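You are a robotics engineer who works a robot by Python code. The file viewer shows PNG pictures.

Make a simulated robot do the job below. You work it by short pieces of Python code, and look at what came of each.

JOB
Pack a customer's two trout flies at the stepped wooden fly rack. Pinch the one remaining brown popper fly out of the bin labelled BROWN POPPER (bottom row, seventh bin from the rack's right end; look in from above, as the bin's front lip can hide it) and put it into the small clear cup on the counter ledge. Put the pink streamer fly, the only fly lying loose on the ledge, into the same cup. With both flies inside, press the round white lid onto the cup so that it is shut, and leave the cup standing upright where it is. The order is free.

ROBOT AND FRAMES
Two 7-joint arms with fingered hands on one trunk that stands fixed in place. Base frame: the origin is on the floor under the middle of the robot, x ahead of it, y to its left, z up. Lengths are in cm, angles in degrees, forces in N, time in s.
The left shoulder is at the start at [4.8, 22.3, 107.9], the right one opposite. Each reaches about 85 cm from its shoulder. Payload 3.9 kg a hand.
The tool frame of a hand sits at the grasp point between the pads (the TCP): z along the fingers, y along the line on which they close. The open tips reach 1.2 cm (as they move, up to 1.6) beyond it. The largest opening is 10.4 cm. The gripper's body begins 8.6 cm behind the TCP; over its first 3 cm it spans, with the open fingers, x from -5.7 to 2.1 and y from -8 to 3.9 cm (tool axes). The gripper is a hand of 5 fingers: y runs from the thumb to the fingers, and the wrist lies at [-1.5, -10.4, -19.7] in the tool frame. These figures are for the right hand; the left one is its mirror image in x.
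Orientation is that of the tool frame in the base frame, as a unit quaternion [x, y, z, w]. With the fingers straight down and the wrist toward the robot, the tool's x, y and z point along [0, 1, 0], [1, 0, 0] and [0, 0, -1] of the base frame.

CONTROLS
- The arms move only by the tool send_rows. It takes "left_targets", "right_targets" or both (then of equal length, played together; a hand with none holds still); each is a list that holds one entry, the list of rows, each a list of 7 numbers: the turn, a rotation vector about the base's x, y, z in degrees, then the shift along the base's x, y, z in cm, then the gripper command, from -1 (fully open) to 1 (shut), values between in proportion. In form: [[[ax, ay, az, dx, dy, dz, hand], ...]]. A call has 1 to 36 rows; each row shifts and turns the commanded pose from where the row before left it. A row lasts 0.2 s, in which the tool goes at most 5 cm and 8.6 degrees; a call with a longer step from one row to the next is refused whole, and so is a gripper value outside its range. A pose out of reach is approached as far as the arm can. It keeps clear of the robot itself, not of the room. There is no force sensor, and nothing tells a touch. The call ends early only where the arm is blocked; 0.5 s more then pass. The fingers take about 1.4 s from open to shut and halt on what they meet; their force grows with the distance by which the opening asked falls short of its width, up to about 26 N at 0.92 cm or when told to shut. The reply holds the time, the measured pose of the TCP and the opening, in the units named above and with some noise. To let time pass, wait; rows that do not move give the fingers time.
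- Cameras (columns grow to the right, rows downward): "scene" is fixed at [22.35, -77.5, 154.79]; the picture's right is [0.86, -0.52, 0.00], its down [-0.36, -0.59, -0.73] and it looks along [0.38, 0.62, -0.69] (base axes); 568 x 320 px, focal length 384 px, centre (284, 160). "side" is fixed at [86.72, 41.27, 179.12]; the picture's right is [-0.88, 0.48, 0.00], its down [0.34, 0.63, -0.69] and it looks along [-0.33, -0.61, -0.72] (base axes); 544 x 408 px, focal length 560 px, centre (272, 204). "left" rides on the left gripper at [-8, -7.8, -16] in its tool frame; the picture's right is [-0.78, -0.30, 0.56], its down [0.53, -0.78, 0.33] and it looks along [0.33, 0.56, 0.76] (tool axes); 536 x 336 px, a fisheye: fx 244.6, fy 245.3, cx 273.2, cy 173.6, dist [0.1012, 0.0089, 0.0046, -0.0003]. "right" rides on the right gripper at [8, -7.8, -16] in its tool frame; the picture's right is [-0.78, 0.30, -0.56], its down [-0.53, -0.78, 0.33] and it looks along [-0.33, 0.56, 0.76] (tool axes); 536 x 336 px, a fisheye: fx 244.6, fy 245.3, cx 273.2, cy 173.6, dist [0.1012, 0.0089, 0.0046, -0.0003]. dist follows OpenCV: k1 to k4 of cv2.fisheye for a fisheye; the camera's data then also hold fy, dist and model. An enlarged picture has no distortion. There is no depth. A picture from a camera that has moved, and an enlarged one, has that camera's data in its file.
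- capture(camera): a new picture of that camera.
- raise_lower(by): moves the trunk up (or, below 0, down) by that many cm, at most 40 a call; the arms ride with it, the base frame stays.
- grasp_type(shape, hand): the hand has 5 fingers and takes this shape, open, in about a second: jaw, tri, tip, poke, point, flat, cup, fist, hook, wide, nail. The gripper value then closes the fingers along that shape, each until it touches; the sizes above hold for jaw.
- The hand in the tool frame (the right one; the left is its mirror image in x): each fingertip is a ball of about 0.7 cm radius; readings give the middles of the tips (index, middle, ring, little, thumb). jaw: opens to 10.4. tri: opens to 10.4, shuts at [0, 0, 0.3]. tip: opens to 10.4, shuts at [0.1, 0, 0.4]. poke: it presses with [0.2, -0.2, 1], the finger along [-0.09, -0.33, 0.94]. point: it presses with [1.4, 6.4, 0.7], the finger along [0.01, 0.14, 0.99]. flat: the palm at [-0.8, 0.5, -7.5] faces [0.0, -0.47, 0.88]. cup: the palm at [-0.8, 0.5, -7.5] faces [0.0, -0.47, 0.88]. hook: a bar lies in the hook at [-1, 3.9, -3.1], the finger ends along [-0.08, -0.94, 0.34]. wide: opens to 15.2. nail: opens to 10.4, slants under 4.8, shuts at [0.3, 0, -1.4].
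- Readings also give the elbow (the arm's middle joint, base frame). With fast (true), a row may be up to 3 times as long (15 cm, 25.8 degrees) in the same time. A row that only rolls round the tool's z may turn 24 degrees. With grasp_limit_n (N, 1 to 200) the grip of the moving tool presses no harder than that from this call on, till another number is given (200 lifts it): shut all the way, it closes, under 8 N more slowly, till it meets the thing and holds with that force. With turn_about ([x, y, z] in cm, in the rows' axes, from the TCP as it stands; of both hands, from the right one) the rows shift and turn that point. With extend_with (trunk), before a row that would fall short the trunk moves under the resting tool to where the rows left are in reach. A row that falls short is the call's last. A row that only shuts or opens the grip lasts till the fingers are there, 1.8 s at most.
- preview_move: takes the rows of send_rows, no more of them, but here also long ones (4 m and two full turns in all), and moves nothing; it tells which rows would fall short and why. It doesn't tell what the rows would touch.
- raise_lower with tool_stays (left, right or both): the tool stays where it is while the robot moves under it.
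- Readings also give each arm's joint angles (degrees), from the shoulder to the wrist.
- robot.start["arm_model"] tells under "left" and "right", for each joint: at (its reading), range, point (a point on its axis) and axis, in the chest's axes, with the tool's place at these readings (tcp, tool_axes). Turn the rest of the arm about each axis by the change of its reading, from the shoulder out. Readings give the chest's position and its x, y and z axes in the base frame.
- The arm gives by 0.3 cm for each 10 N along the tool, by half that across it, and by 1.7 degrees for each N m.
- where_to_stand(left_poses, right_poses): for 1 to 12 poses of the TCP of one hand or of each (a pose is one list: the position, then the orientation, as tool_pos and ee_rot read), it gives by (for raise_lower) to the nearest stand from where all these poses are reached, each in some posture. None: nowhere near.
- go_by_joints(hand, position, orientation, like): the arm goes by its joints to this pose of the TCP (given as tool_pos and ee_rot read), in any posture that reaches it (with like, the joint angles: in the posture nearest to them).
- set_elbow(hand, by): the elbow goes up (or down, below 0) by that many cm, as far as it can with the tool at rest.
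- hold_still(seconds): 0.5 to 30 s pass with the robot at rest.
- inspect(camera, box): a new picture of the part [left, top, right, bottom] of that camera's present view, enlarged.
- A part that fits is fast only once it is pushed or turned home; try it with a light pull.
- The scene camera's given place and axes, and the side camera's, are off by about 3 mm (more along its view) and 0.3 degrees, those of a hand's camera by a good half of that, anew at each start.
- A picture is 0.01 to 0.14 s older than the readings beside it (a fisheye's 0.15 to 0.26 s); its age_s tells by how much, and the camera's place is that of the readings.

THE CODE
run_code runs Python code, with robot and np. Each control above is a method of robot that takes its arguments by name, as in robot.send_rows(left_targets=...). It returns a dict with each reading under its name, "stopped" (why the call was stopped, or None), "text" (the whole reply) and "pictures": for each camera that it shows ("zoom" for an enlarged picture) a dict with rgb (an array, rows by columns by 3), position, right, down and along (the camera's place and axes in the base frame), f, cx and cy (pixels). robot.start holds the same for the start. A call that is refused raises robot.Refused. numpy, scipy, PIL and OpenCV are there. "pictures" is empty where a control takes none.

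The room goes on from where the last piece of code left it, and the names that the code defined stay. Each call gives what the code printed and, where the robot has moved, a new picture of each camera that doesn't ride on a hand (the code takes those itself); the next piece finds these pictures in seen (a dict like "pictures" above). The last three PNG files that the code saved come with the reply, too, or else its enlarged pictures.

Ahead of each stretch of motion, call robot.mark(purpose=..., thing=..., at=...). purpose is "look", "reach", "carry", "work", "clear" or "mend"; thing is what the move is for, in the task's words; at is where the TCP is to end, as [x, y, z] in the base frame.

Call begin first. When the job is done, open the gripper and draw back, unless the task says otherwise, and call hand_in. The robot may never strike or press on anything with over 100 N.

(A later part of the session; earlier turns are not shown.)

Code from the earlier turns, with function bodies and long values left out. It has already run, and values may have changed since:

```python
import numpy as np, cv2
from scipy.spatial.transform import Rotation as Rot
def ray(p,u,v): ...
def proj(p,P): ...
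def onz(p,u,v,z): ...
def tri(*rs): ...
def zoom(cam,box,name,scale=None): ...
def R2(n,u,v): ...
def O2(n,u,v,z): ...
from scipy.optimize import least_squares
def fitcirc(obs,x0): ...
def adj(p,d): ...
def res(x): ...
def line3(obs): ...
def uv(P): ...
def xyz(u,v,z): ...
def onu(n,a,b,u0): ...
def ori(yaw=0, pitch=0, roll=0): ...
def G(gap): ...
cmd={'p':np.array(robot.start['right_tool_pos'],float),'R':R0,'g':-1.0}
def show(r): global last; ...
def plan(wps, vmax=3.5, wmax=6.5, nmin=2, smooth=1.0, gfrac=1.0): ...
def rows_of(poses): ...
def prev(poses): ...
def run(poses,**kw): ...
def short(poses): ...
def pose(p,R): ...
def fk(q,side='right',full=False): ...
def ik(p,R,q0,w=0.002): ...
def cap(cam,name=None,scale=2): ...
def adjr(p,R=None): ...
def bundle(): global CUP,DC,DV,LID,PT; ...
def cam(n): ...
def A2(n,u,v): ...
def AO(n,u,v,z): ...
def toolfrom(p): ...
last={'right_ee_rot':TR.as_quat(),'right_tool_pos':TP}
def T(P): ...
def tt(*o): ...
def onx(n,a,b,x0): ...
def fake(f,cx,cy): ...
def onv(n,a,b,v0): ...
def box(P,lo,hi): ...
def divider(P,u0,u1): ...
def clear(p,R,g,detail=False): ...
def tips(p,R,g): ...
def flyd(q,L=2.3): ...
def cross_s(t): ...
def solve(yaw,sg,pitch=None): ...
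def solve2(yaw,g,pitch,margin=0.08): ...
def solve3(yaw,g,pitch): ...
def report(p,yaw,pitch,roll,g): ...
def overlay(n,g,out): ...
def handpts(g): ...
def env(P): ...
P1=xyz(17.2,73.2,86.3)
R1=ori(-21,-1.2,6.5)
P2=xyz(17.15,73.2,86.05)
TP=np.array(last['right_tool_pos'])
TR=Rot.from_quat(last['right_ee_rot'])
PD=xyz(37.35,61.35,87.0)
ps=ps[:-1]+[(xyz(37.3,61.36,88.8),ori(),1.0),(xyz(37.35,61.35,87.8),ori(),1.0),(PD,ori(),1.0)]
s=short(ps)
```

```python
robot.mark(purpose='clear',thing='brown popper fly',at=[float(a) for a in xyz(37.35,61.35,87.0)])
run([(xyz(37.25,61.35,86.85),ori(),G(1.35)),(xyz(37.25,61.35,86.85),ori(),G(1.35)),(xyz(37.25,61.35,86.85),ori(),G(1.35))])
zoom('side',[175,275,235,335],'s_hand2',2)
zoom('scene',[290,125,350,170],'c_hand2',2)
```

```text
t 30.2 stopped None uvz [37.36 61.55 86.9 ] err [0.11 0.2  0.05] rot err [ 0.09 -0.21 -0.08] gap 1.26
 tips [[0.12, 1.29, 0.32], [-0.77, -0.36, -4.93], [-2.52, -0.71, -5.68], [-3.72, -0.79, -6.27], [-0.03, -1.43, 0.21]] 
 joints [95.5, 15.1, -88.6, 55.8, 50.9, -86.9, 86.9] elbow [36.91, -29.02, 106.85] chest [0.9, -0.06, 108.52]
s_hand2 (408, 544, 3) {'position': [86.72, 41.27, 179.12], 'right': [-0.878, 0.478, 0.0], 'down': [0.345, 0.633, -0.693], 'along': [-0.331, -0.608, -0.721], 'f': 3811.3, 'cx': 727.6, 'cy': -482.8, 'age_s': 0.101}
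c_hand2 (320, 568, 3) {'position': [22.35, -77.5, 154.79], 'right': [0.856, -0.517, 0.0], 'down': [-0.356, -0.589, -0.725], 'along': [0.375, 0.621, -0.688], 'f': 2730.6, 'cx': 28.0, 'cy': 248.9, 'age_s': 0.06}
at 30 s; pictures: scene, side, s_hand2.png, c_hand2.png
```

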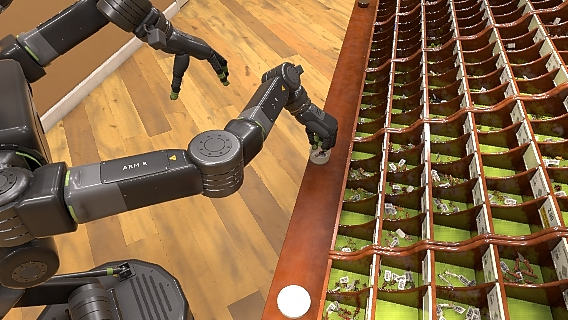

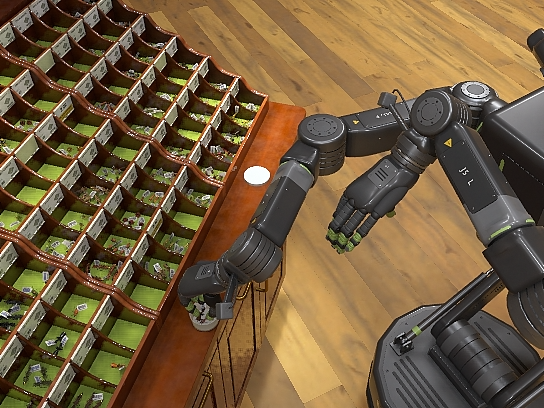

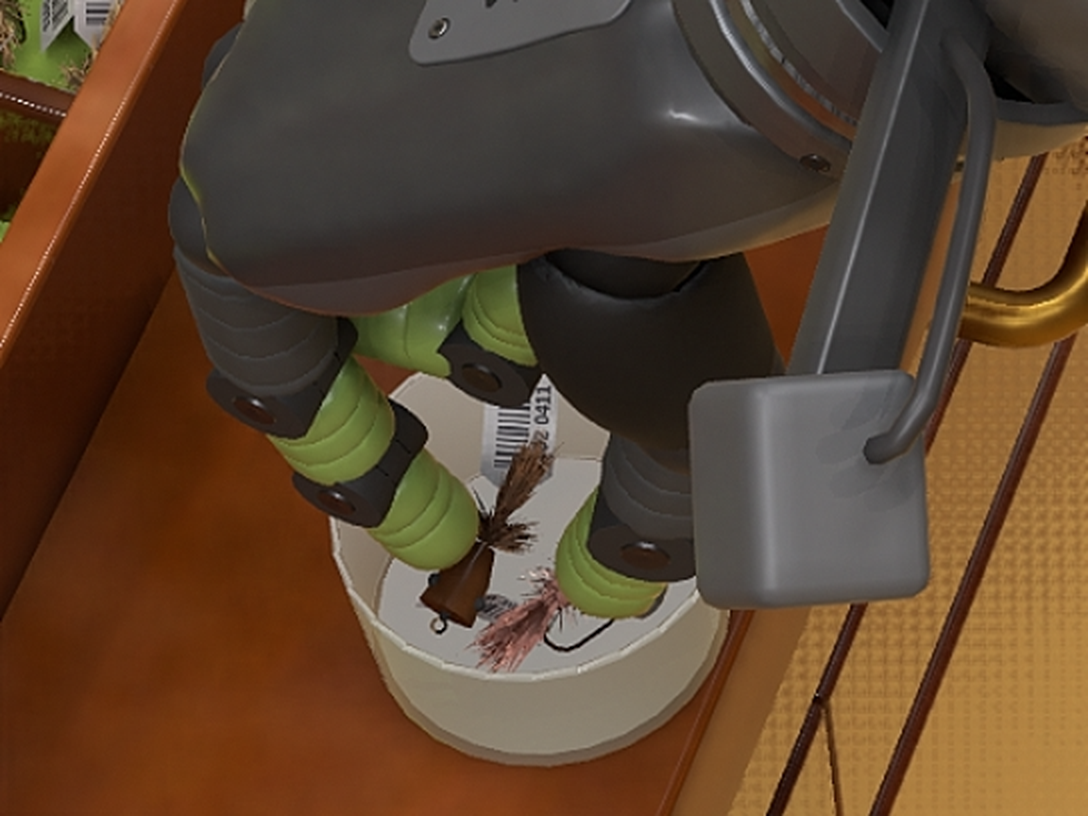

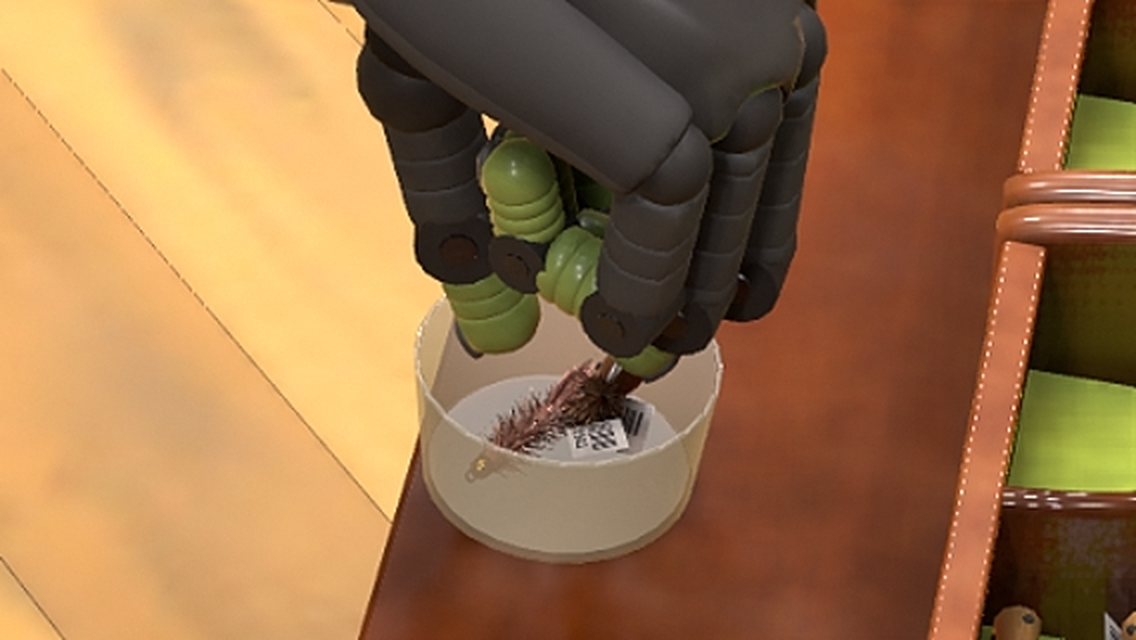

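```python
LU,LV=-4.82,63.92
for yaw in (45,55,70):
    ps=plan([(xyz(37.0,61.5,90.5),ori(),G(1.35)),(xyz(LU,LV,92),ori(yaw),-1),(xyz(LU,LV,84.7),ori(yaw),-1),(xyz(LU,LV,89),ori(yaw),-1),(xyz(36.7,61.4,89),ori(yaw),-1),(xyz(36.7,61.4,86),ori(yaw),-1)],vmax=5,wmax=8.5)
    print(yaw,len(ps),short(ps[:36]))
    q=np.array(last['right_joint angles'])
    for p,R,g in ps:
        q,e=ik(p,R,q)
        if abs(p[2]-84.7)<2 : print('   ',uv(p),np.round(q),round(e,2),np.round(fk(q,full=True)[2][3]))
```

```text
45 26 every row is in reach
    [36.7 61.4 86.7] [ 96.  29. -89.  69.  63. -62.  46.] 0.0 [ 34. -37. 107.]
    [36.7 61.4 86. ] [ 95.  29. -89.  69.  62. -61.  47.] 0.0 [ 34. -37. 107.]
55 26 every row is in reach
    [36.7 61.4 86.7] [ 96.  31. -89.  68.  69. -57.  33.] 0.0 [ 34. -37. 107.]
    [36.7 61.4 86. ] [ 95.  31. -89.  68.  69. -56.  33.] 0.0 [ 34. -37. 107.]
70 26 every row is in reach
    [36.7 61.4 86.7] [ 96.  31. -89.  63.  83. -52.   9.] 0.0 [ 34. -38. 107.]
    [36.7 61.4 86. ] [ 95.  31. -89.  63.  83. -52.   9.] 0.0 [ 34. -38. 107.]
at 30 s; pictures: scene, side
```

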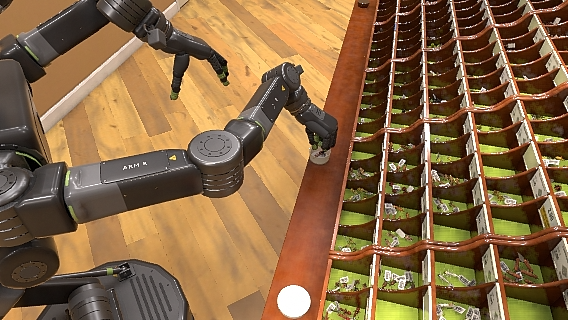

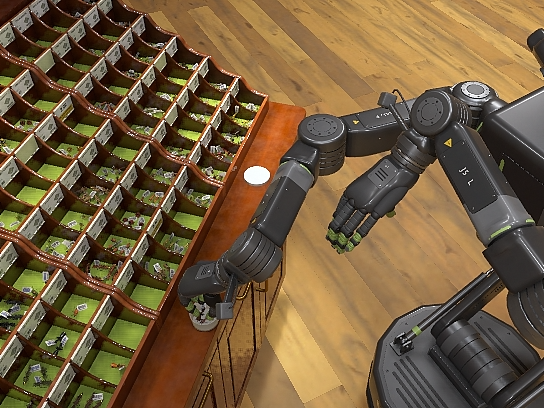

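```python
RL=ori(50)
robot.mark(purpose='reach',thing='round white lid',at=[float(a) for a in xyz(LU,LV,84.7)])
ps=[(xyz(37.25,61.4,87.6),ori(),G(1.35)),(xyz(37.2,61.4,88.8),ori(),G(1.35))]
p0,R0_,g0=cmd['p'],cmd['R'],cmd['g']
cmd['p']=ps[-1][0]
ps+=plan([(xyz(34,61.6,91.2),ori(3),G(1.8)),(xyz(LU+3,LV-0.7,92),ori(47),-1),(xyz(LU,LV-0.2,90.5),RL,-1)],vmax=4.4,smooth=0.7)
cmd['p']=p0
s=short(ps); print(len(ps),s)
if s.startswith('every'):
    run(ps)
    r=robot.grasp_type(shape='tri',hand='right'); show(r); cmd['g']=-1
    zoom('side',[180,292,230,338],'s_cup3',2)
    zoom('scene',[295,138,345,170],'c_cup3',2)
    zoom('right',[150,130,350,330],'r_lid2',2)
```

```text
15 every row is in reach
t 33.6 stopped None uvz [-5.03 63.67 90.51] err [-0.21 -0.05  0.01] rot err [ 0.01 -0.16  0.11] gap 9.83
 tips [[-0.01, 5.73, 0.24], [-0.88, -0.32, -4.72], [-2.5, -0.59, -5.56], [-3.69, -0.76, -6.29], [0.01, -5.9, 0.02]] 
 joints [94.5, 99.7, -82.6, 111.5, 87.0, -57.0, 8.2] elbow [1.17, -54.94, 108.52] chest [0.87, -0.25, 108.37]
t 34.5 stopped None uvz [-5.08 63.69 90.46] err [-0.26 -0.03 -0.04] rot err [-0.08 -0.08 -0.06] gap 9.24
 tips [[0.79, 5.85, 0.23], [-0.94, 5.21, 0.45], [-2.5, -0.59, -5.56], [-3.69, -0.76, -6.29], [0.01, -5.9, 0.02]] 
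 joints [94.5, 99.7, -82.6, 111.4, 86.9, -57.1, 8.2] elbow [1.17, -54.94, 108.52] chest [0.88, -0.23, 108.37]
s_cup3 (408, 544, 3) {'position': [86.72, 41.27, 179.12], 'right': [-0.878, 0.478, 0.0], 'down': [0.345, 0.633, -0.693], 'along': [-0.331, -0.608, -0.721], 'f': 4971.3, 'cx': 866.3, 'cy': -780.5, 'age_s': 0.083}
c_cup3 (320, 568, 3) {'position': [22.35, -77.5, 154.79], 'right': [0.856, -0.517, 0.0], 'down': [-0.356, -0.589, -0.725], 'along': [0.375, 0.621, -0.688], 'f': 3839.9, 'cx': -76.0, 'cy': 220.0, 'age_s': 0.093}
r_lid2 (536, 536, 3) {'position': [32.97, -41.29, 106.32], 'right': [0.36, -0.747, 0.559], 'down': [-0.728, -0.6, -0.333], 'along': [0.584, -0.287, -0.76], 'f': 564.1, 'cx': 335.2, 'cy': 109.3, 'age_s': 0.196}
at 36 s; pictures: scene, side, s_cup3.png, c_cup3.png, r_lid2.png
```

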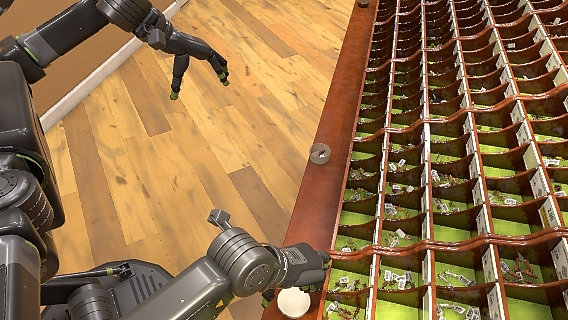

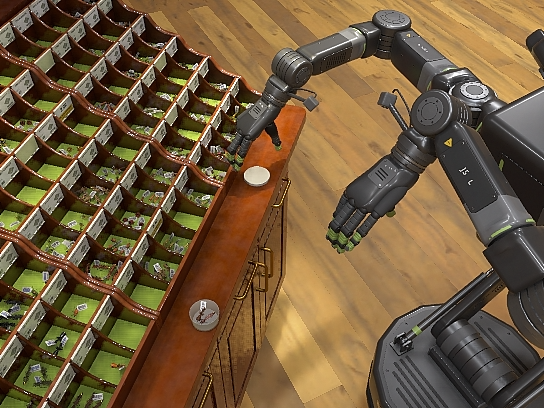

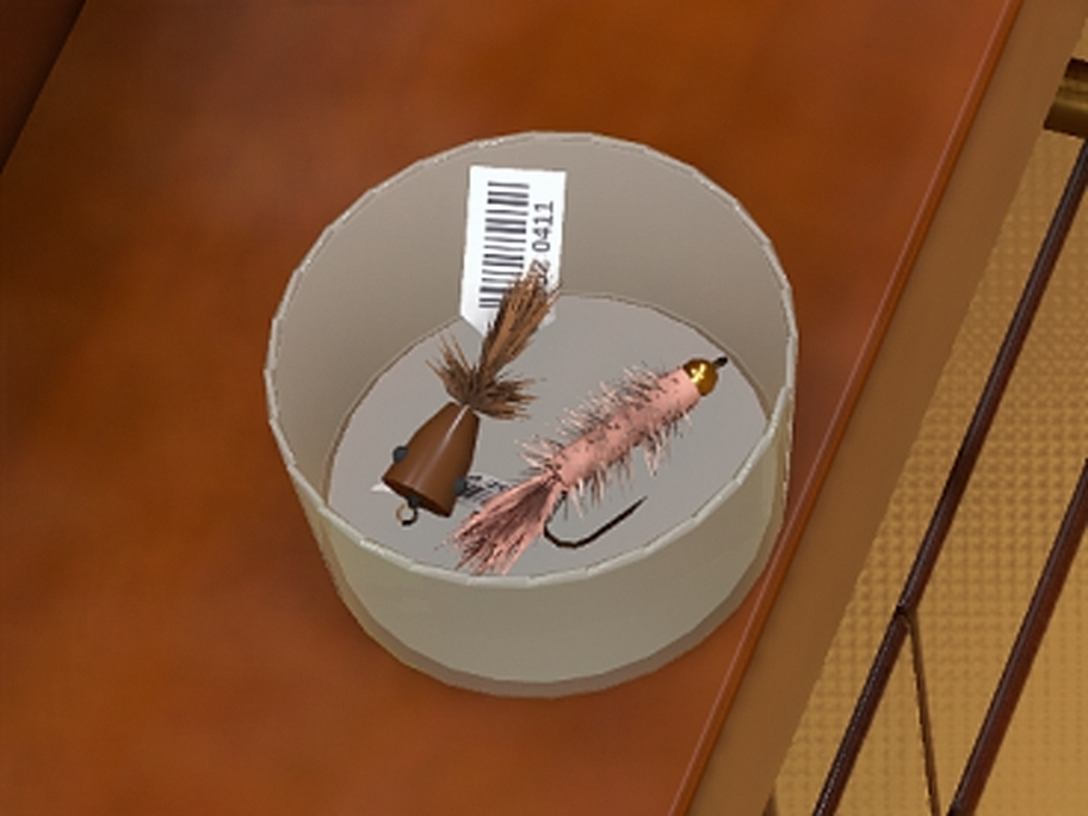

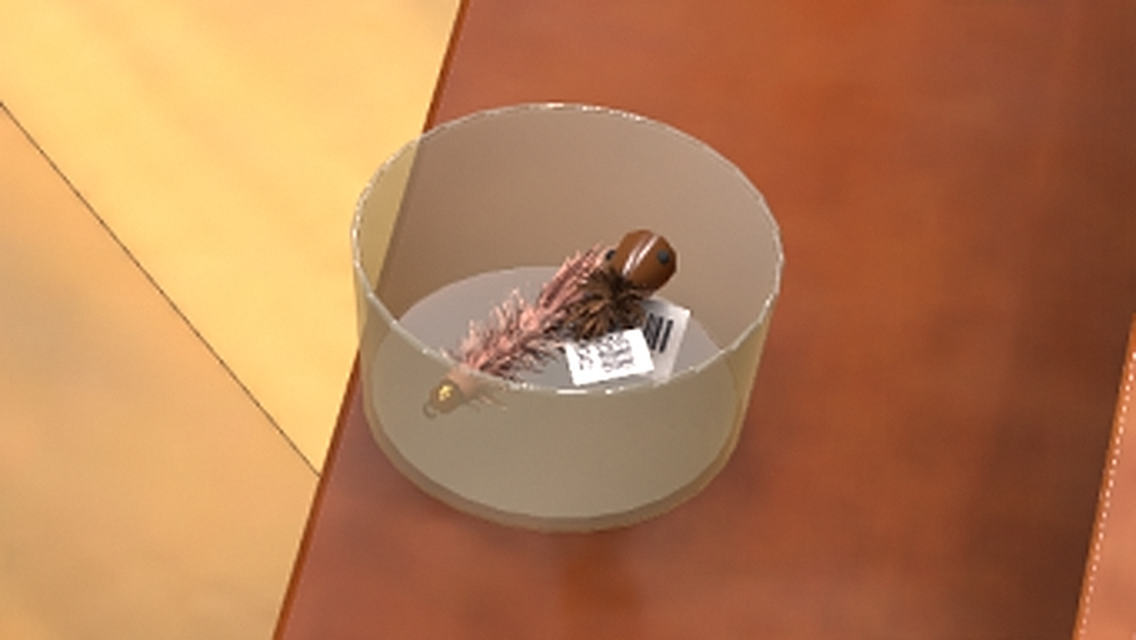

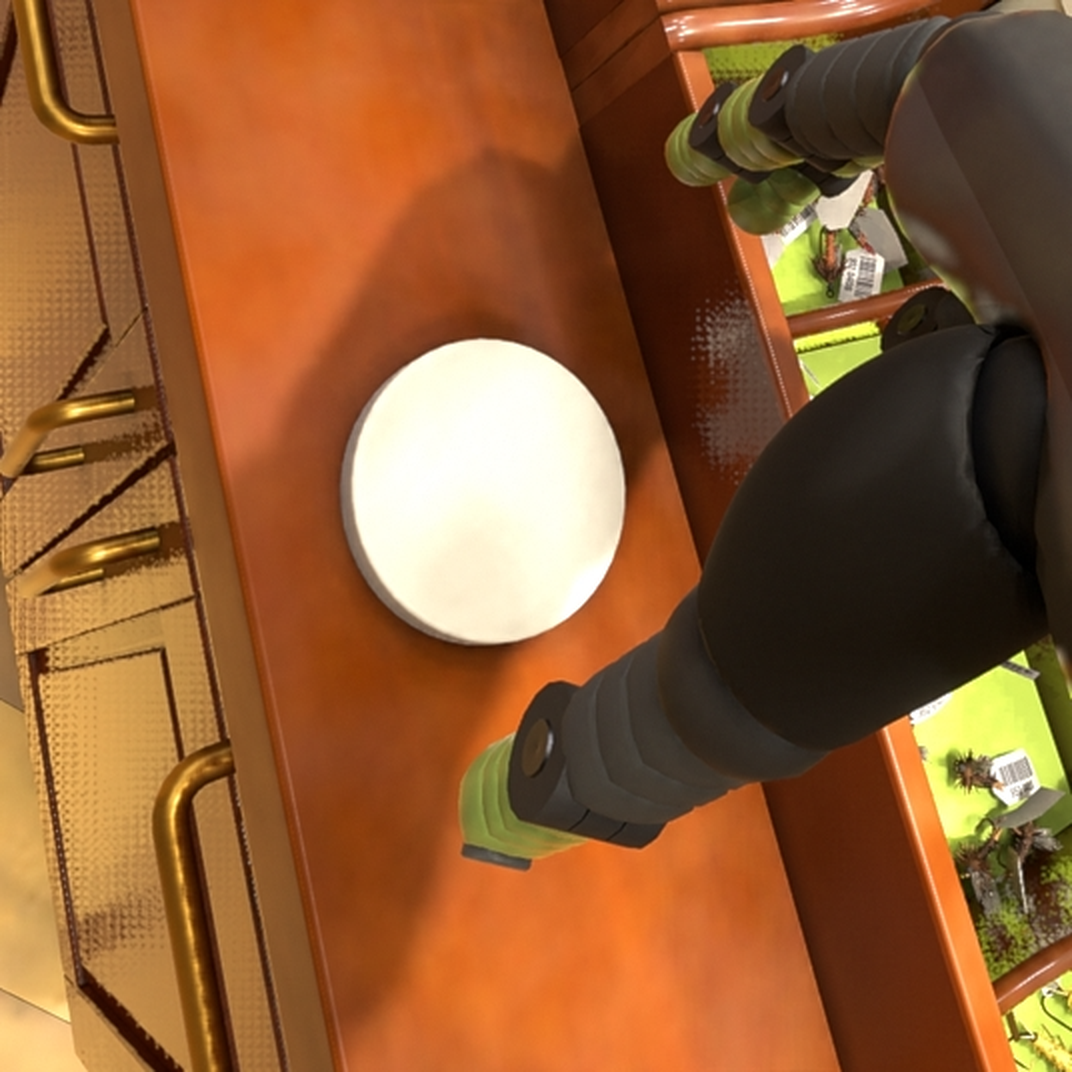

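```python
print('tag',uv(tri(A2('s_cup3',566,172),A2('c_cup3',575,385))[0]),uv(tri(A2('s_cup3',470,166),A2('c_cup3',653,372))[0]),'head',uv(tri(A2('s_cup3',435,470),A2('c_cup3',643,260))[0]))
def fitxy(n,pp,z):
    Q=np.array([AO(n,a,b,z) for a,b in pp])
    r=least_squares(lambda x:np.hypot(*(Q[:,:2]-x[:2]).T)-x[2],[*Q[:,:2].mean(0),3]); return uv([*r.x[:2],z]),round(r.x[2],3),round(np.std(r.fun),3)
pp=[(351,490),(385,388),(485,338),(580,378),(625,490),(590,598),(490,643),(395,600)]
print(fitxy('r_lid2',pp,84.38))
run(plan([(xyz(LU+0.15,LV,86.3),RL,G(7.7))],vmax=0.9)+[(xyz(LU+0.15,LV,86.0),RL,G(7.7))]*2)
TP=np.array(last['right_tool_pos']); TR=Rot.from_quat(last['right_ee_rot'])
for i in (0,1,4): print(uv(TP+TR.apply(last['right_fingertips'][i])))
zoom('right',[180,130,360,310],'r_lid2',2)
zoom('side',[228,145,288,200],'s_lid2',2)
```

```text
tag [34.26 61.99 86.17] [34.58 62.97 86.33] head [37.77 62.29 85.33]
(array([-5.03, 63.84, 84.38]), np.float64(3.174), np.float64(0.018))
t 39.7 stopped None uvz [-4.94 64.04 86.03] err [-0.27  0.12  0.03] rot err [-0.08 -0.08 -0.06] gap 7.75
 tips [[0.87, 4.4, 0.42], [-0.82, 4.57, 0.45], [-2.6, -0.65, -5.64], [-3.59, -0.73, -6.41], [-0.05, -4.63, 0.34]] 
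 joints [91.9, 99.7, -88.1, 111.3, 83.9, -49.3, 8.9] elbow [1.45, -54.81, 107.71] chest [1.07, -0.2, 108.06]
[-1.01 66.21 85.61]
[-1.97 67.61 85.59]
[-8.52 61.1  85.68]
r_lid2 (536, 536, 3) {'position': [33.1, -41.22, 101.92], 'right': [0.361, -0.747, 0.558], 'down': [-0.729, -0.599, -0.332], 'along': [0.582, -0.287, -0.761], 'f': 653.3, 'cx': 278.1, 'cy': 125.4, 'age_s': 0.18}
s_lid2 (408, 544, 3) {'position': [86.72, 41.27, 179.12], 'right': [-0.878, 0.478, 0.0], 'down': [0.345, 0.633, -0.693], 'along': [-0.331, -0.608, -0.721], 'f': 4157.8, 'cx': 375.9, 'cy': 437.7, 'age_s': 0.106}
at 40 s; pictures: scene, side, r_lid2.png, s_lid2.png
```

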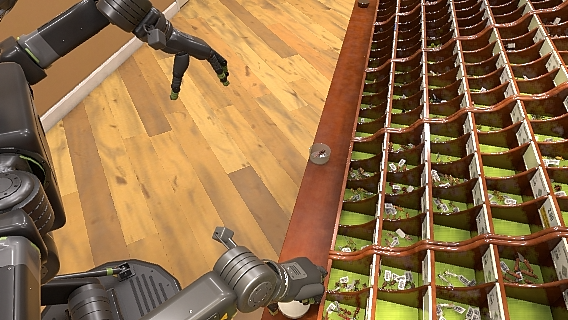

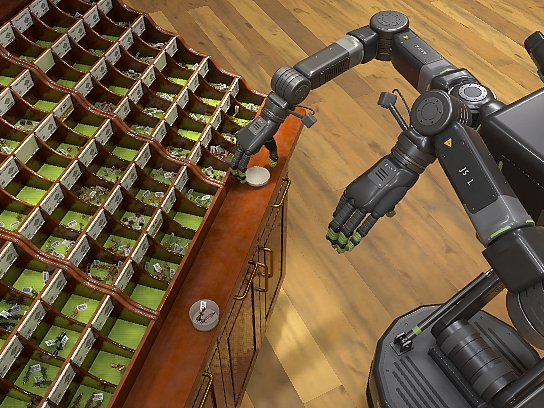

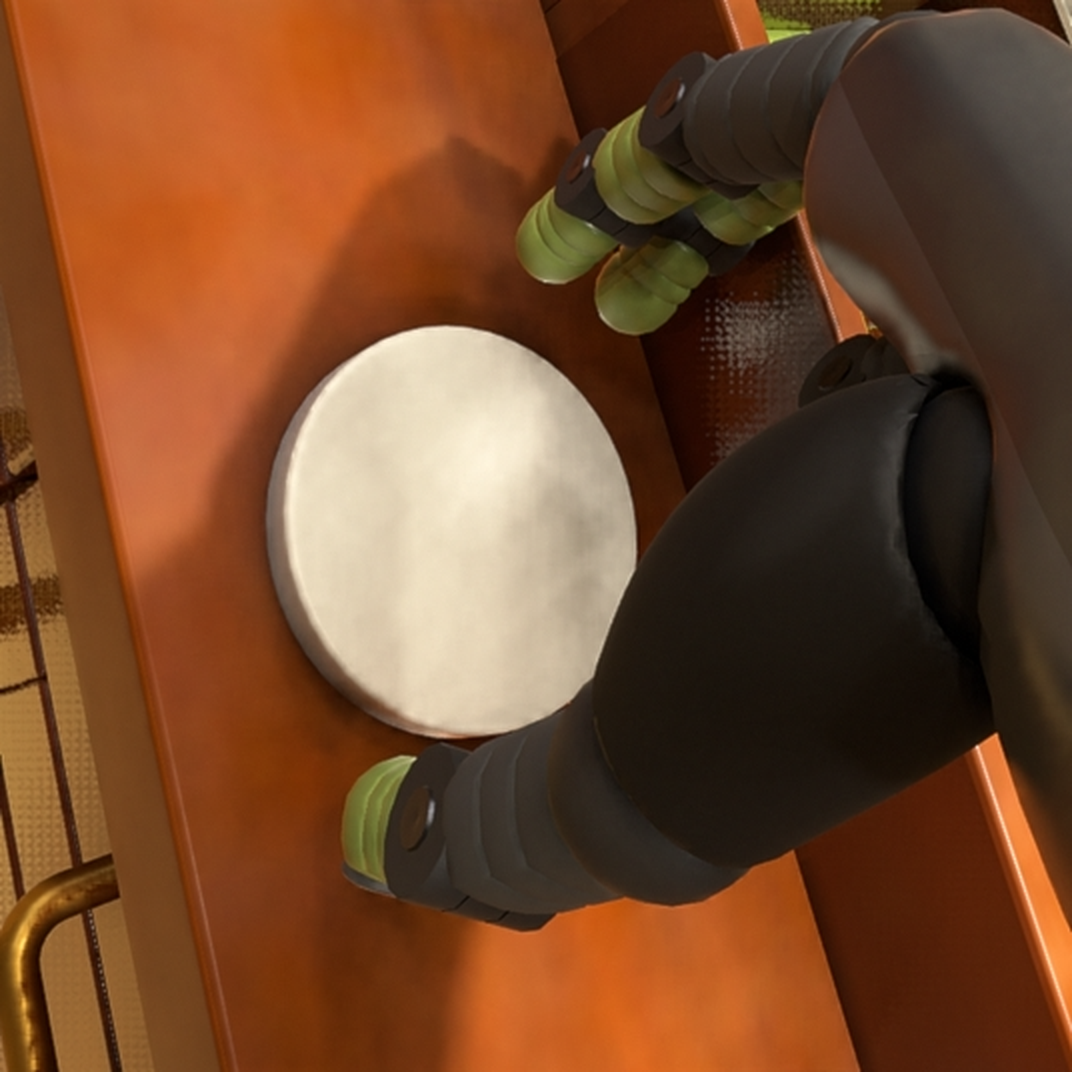

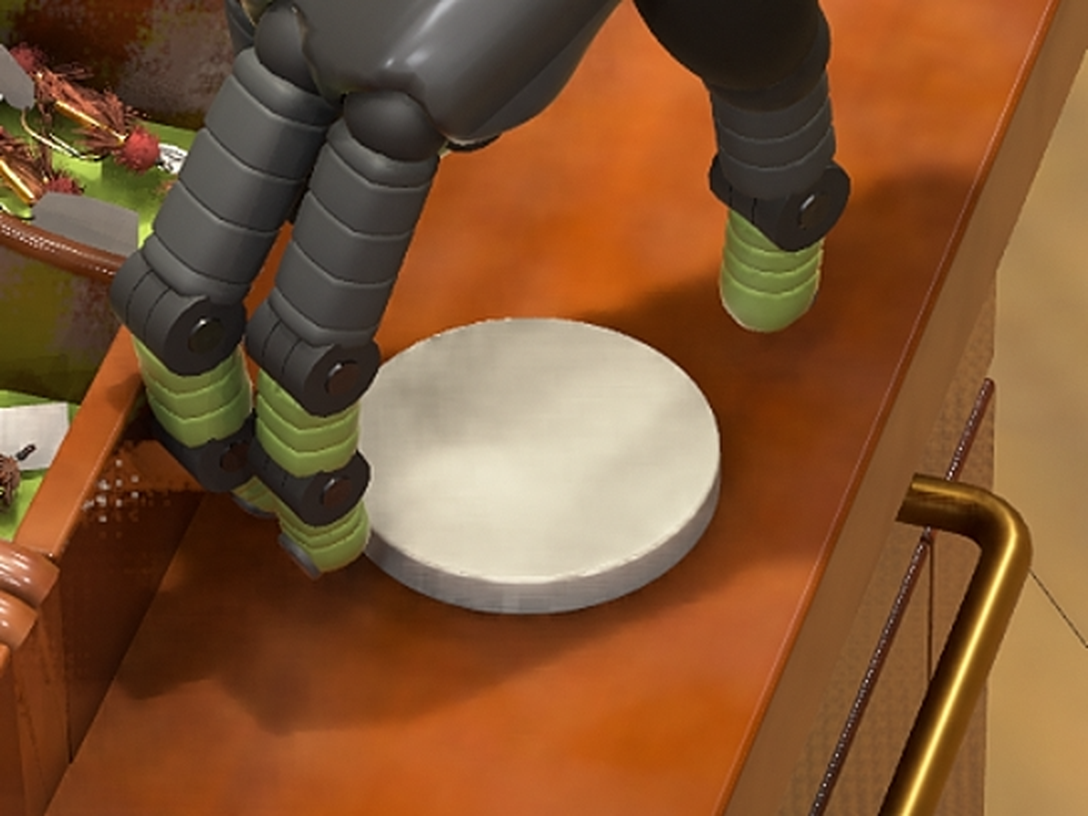

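```python
pp=[(284,520),(320,385),(445,325),(565,378),(636,545),(330,660),(440,733),(520,725)]
c,rr,sd=fitxy('r_lid2',pp,84.38); print(c,rr,sd)
RL=ori(55,-0.6,0)
PL=xyz(c[0]+0.22,c[1]-0.1,84.6)
run(plan([(PL+[0,0,0.7],RL,G(7.2)),(PL,RL,G(7.2))],vmax=0.45,wmax=2.5))
TP=np.array(last['right_tool_pos']); TR=Rot.from_quat(last['right_ee_rot'])
for i in (0,1,4): print(uv(TP+TR.apply(last['right_fingertips'][i])))
zoom('right',[180,130,360,310],'r_lid2',2)
zoom('side',[228,145,288,200],'s_lid2',2)
```

```text
[-4.96 63.68 84.38] 3.171 0.025
t 41.1 stopped None uvz [-4.83 63.65 84.59] err [-0.09  0.06 -0.01] rot err [ 0.11 -0.04 -0.18] gap 7.17
 tips [[0.88, 4.21, 0.31], [-0.87, 4.29, 0.4], [-2.48, -0.74, -5.49], [-3.64, -0.89, -6.18], [-0.03, -4.37, 0.27]] 
 joints [90.7, 99.7, -89.6, 110.1, 88.2, -45.7, 0.9] elbow [1.39, -54.71, 108.09] chest [1.04, -0.18, 108.06]
[-0.88 65.35 84.33]
[-1.82 66.83 84.24]
[-8.42 61.15 84.27]
r_lid2 (536, 536, 3) {'position': [32.4, -41.87, 100.56], 'right': [0.418, -0.718, 0.558], 'down': [-0.672, -0.657, -0.342], 'along': [0.612, -0.232, -0.756], 'f': 653.3, 'cx': 278.1, 'cy': 125.4, 'age_s': 0.185}
s_lid2 (408, 544, 3) {'position': [86.72, 41.27, 179.12], 'right': [-0.878, 0.478, 0.0], 'down': [0.345, 0.633, -0.693], 'along': [-0.331, -0.608, -0.721], 'f': 4157.8, 'cx': 375.9, 'cy': 437.7, 'age_s': 0.112}
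at 41 s; pictures: scene, side, r_lid2.png, s_lid2.png
```

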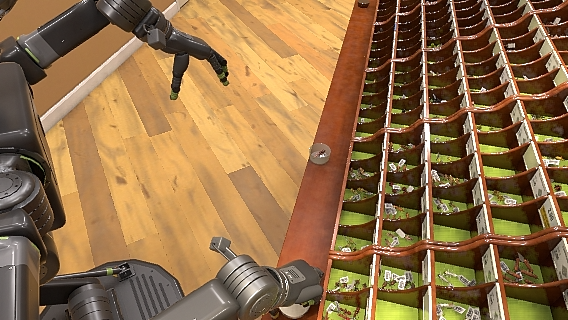

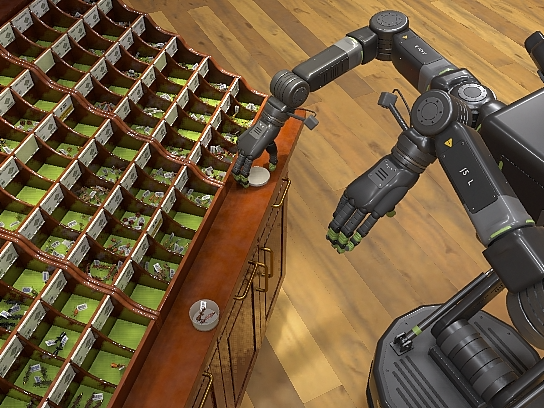

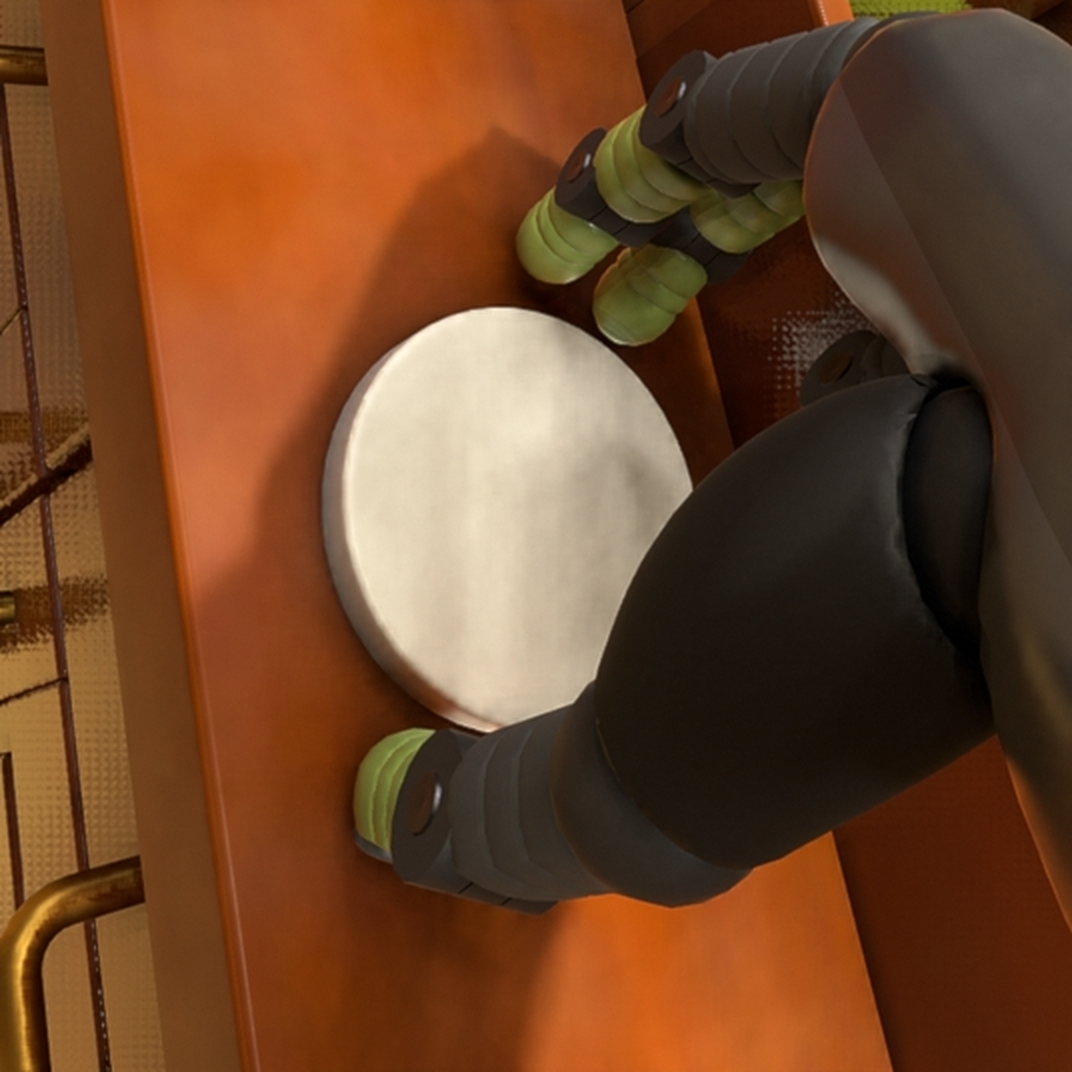

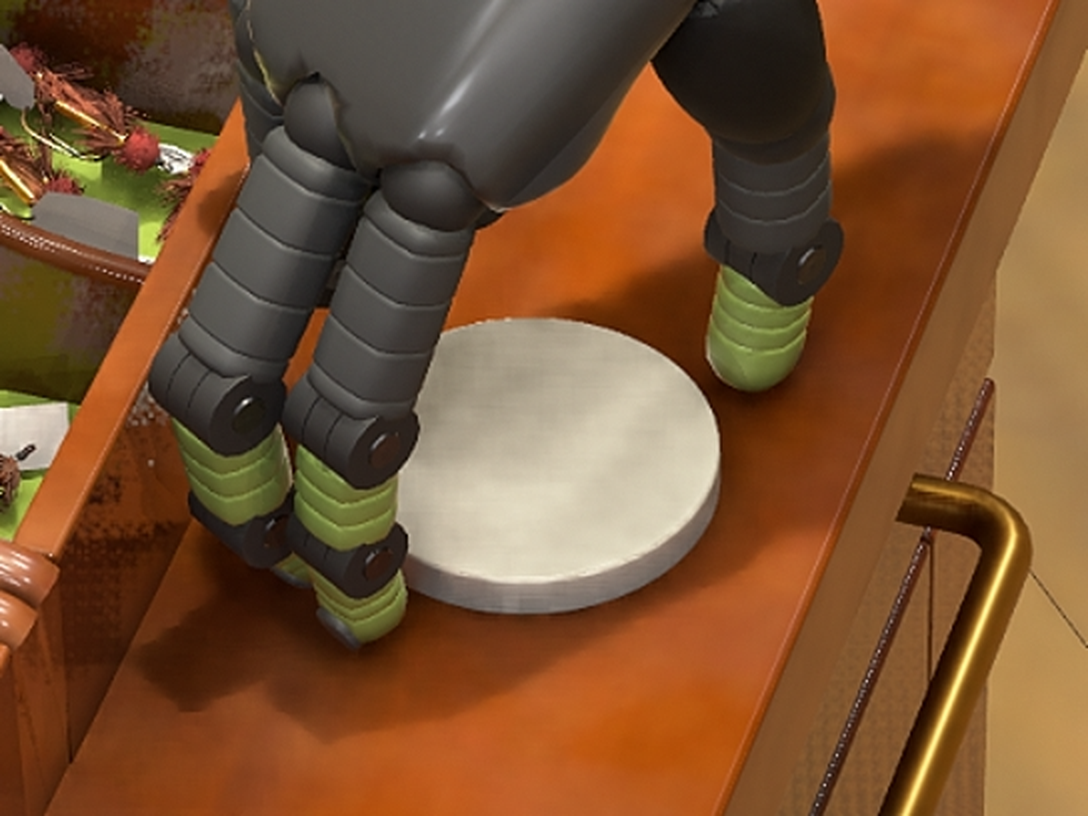

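```python
pp=[(344,490),(380,368),(497,307),(610,348),(690,478),(385,635),(480,722)]
c,rr,sd=fitxy('r_lid2',pp,84.38); print(c,rr,sd,T(xyz(*c)))
PL=cmd['p']+xyz(-0.08,0.03,-0.15)
run([(PL,RL,G(7.2)),(PL,RL,G(7.2)),(PL,RL,1.0)],grasp_limit_n=7.5)
TP=np.array(last['right_tool_pos']); TR=Rot.from_quat(last['right_ee_rot'])
for i in (0,1,4): print(uv(TP+TR.apply(last['right_fingertips'][i])))
zoom('right',[180,130,360,310],'r_lid2',2)
zoom('side',[228,145,288,200],'s_lid2',2)
```

```text
[-4.89 63.89 84.38] 3.163 0.02 [-0.23  0.09  0.21]
t 42.3 stopped None uvz [-4.95 63.5  84.59] err [-0.13 -0.12  0.14] rot err [ 0.19  0.05 -0.34] gap 6.11
 tips [[0.96, 3.27, 0.35], [-0.82, 3.55, 0.37], [-2.48, -0.74, -5.49], [-3.55, -0.88, -6.09], [0.0, -4.17, 0.31]] 
 joints [90.7, 99.8, -89.6, 109.9, 88.5, -45.8, 0.6] elbow [1.39, -54.71, 108.09] chest [0.98, -0.24, 108.01]
[-1.72 64.61 84.28]
[-2.52 66.22 84.25]
[-8.35 61.09 84.24]
r_lid2 (536, 536, 3) {'position': [32.29, -42.0, 100.62], 'right': [0.417, -0.718, 0.558], 'down': [-0.673, -0.656, -0.342], 'along': [0.612, -0.232, -0.756], 'f': 653.3, 'cx': 278.1, 'cy': 125.4, 'age_s': 0.19}
s_lid2 (408, 544, 3) {'position': [86.72, 41.27, 179.12], 'right': [-0.878, 0.478, 0.0], 'down': [0.345, 0.633, -0.693], 'along': [-0.331, -0.608, -0.721], 'f': 4157.8, 'cx': 375.9, 'cy': 437.7, 'age_s': 0.116}
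at 42 s; pictures: scene, side, r_lid2.png, s_lid2.png
```

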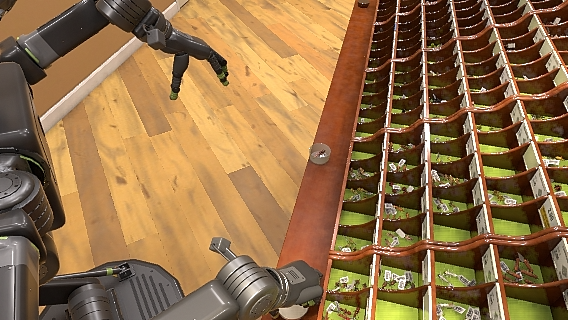

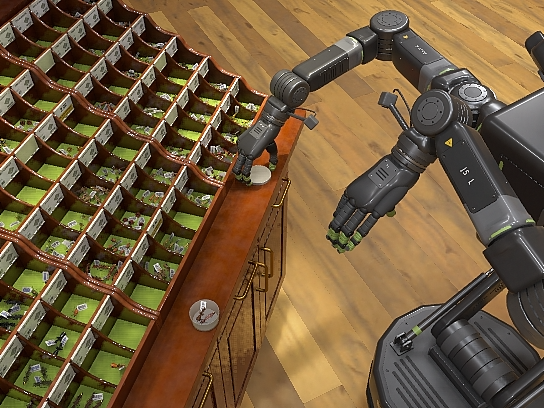

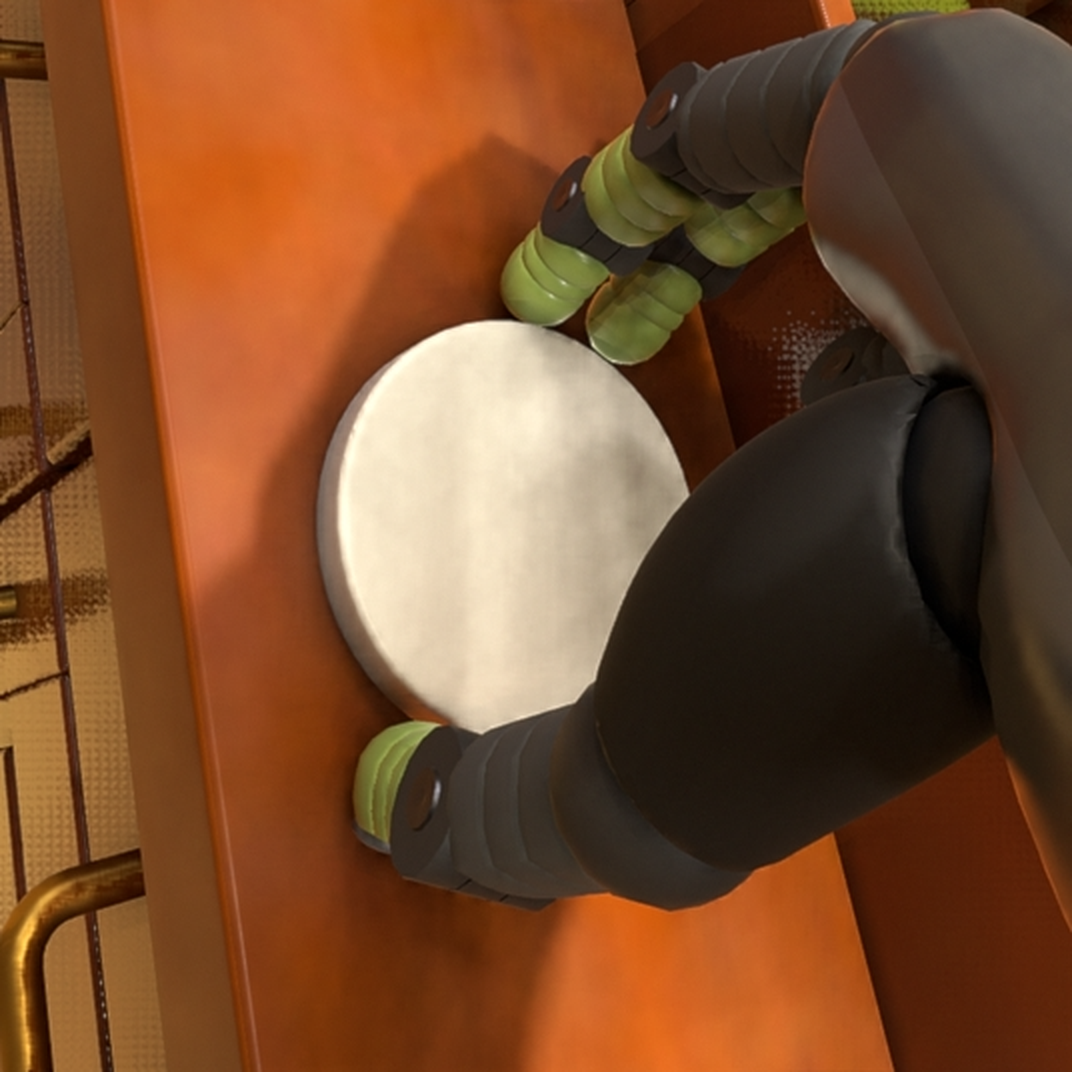

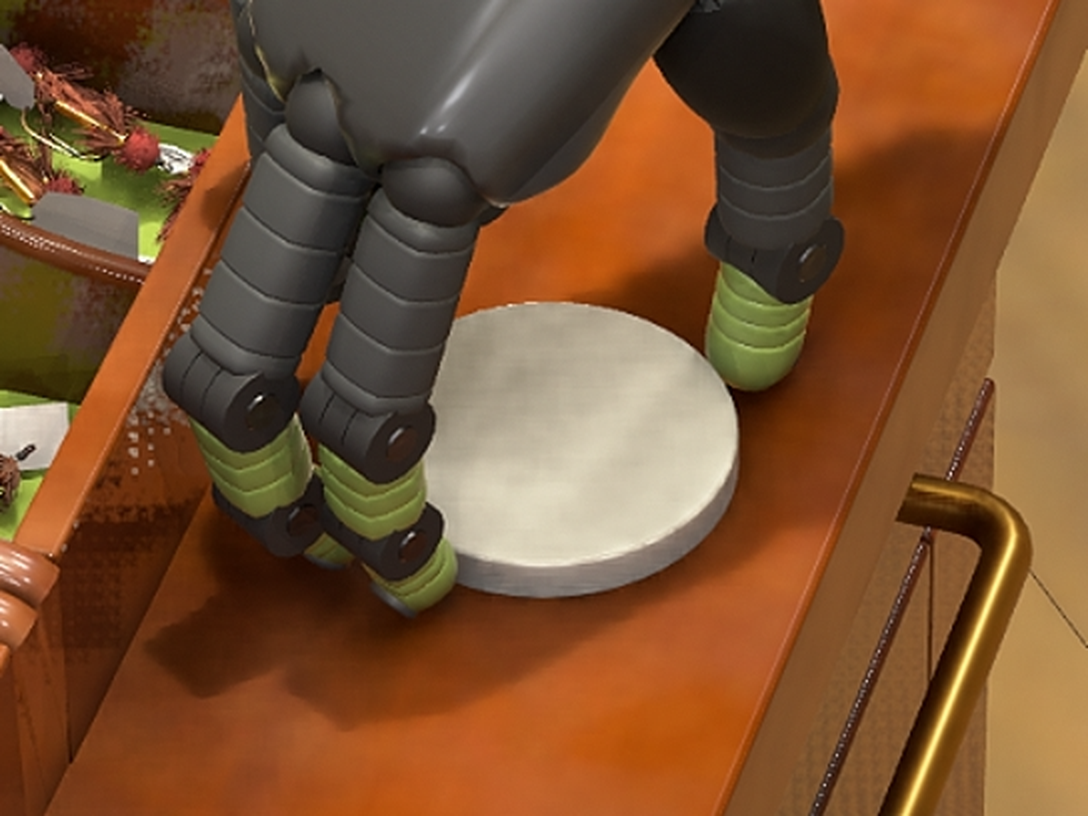

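```python
robot.mark(purpose='carry',thing='round white lid',at=[float(a) for a in xyz(36.9,61.6,86.8)])
run([(cmd['p']+[0,0,dz_],RL,1.0) for dz_ in (0.3,0.8,1.5,2.2,2.7)])
TP=np.array(last['right_tool_pos']); TR=Rot.from_quat(last['right_ee_rot'])
zoom('right',[205,150,335,280],'r_lid3',2)
zoom('side',[232,145,282,190],'s_lid3',2)
zoom('scene',[260,270,330,320],'c_lid3',2)
```

```text
t 43.9 stopped None uvz [-4.94 63.77 86.99] err [-0.11  0.15 -0.16] rot err [ 0.12 -0.04 -0.34] gap 5.57
 tips [[0.92, 3.04, 0.44], [-0.85, 3.33, 0.42], [-2.47, -0.72, -6.44], [-3.63, -0.71, -6.87], [-0.01, -3.92, 0.29]] 
 joints [91.9, 100.3, -86.2, 110.3, 90.0, -50.0, 0.4] elbow [0.98, -54.94, 108.36] chest [1.03, -0.28, 107.94]
r_lid3 (536, 536, 3) {'position': [32.15, -42.07, 103.01], 'right': [0.417, -0.717, 0.559], 'down': [-0.67, -0.658, -0.344], 'along': [0.614, -0.231, -0.754], 'f': 947.3, 'cx': 281.4, 'cy': 95.3, 'age_s': 0.18}
s_lid3 (408, 544, 3) {'position': [86.72, 41.27, 179.12], 'right': [-0.878, 0.478, 0.0], 'down': [0.345, 0.633, -0.693], 'along': [-0.331, -0.608, -0.721], 'f': 5081.7, 'cx': 408.0, 'cy': 534.9, 'age_s': 0.073}
c_lid3 (320, 568, 3) {'position': [22.35, -77.5, 154.79], 'right': [0.856, -0.517, 0.0], 'down': [-0.356, -0.589, -0.725], 'along': [0.375, 0.621, -0.688], 'f': 2457.5, 'cx': 213.6, 'cy': -704.0, 'age_s': 0.098}
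at 44 s; pictures: scene, side, r_lid3.png, s_lid3.png, c_lid3.png
```

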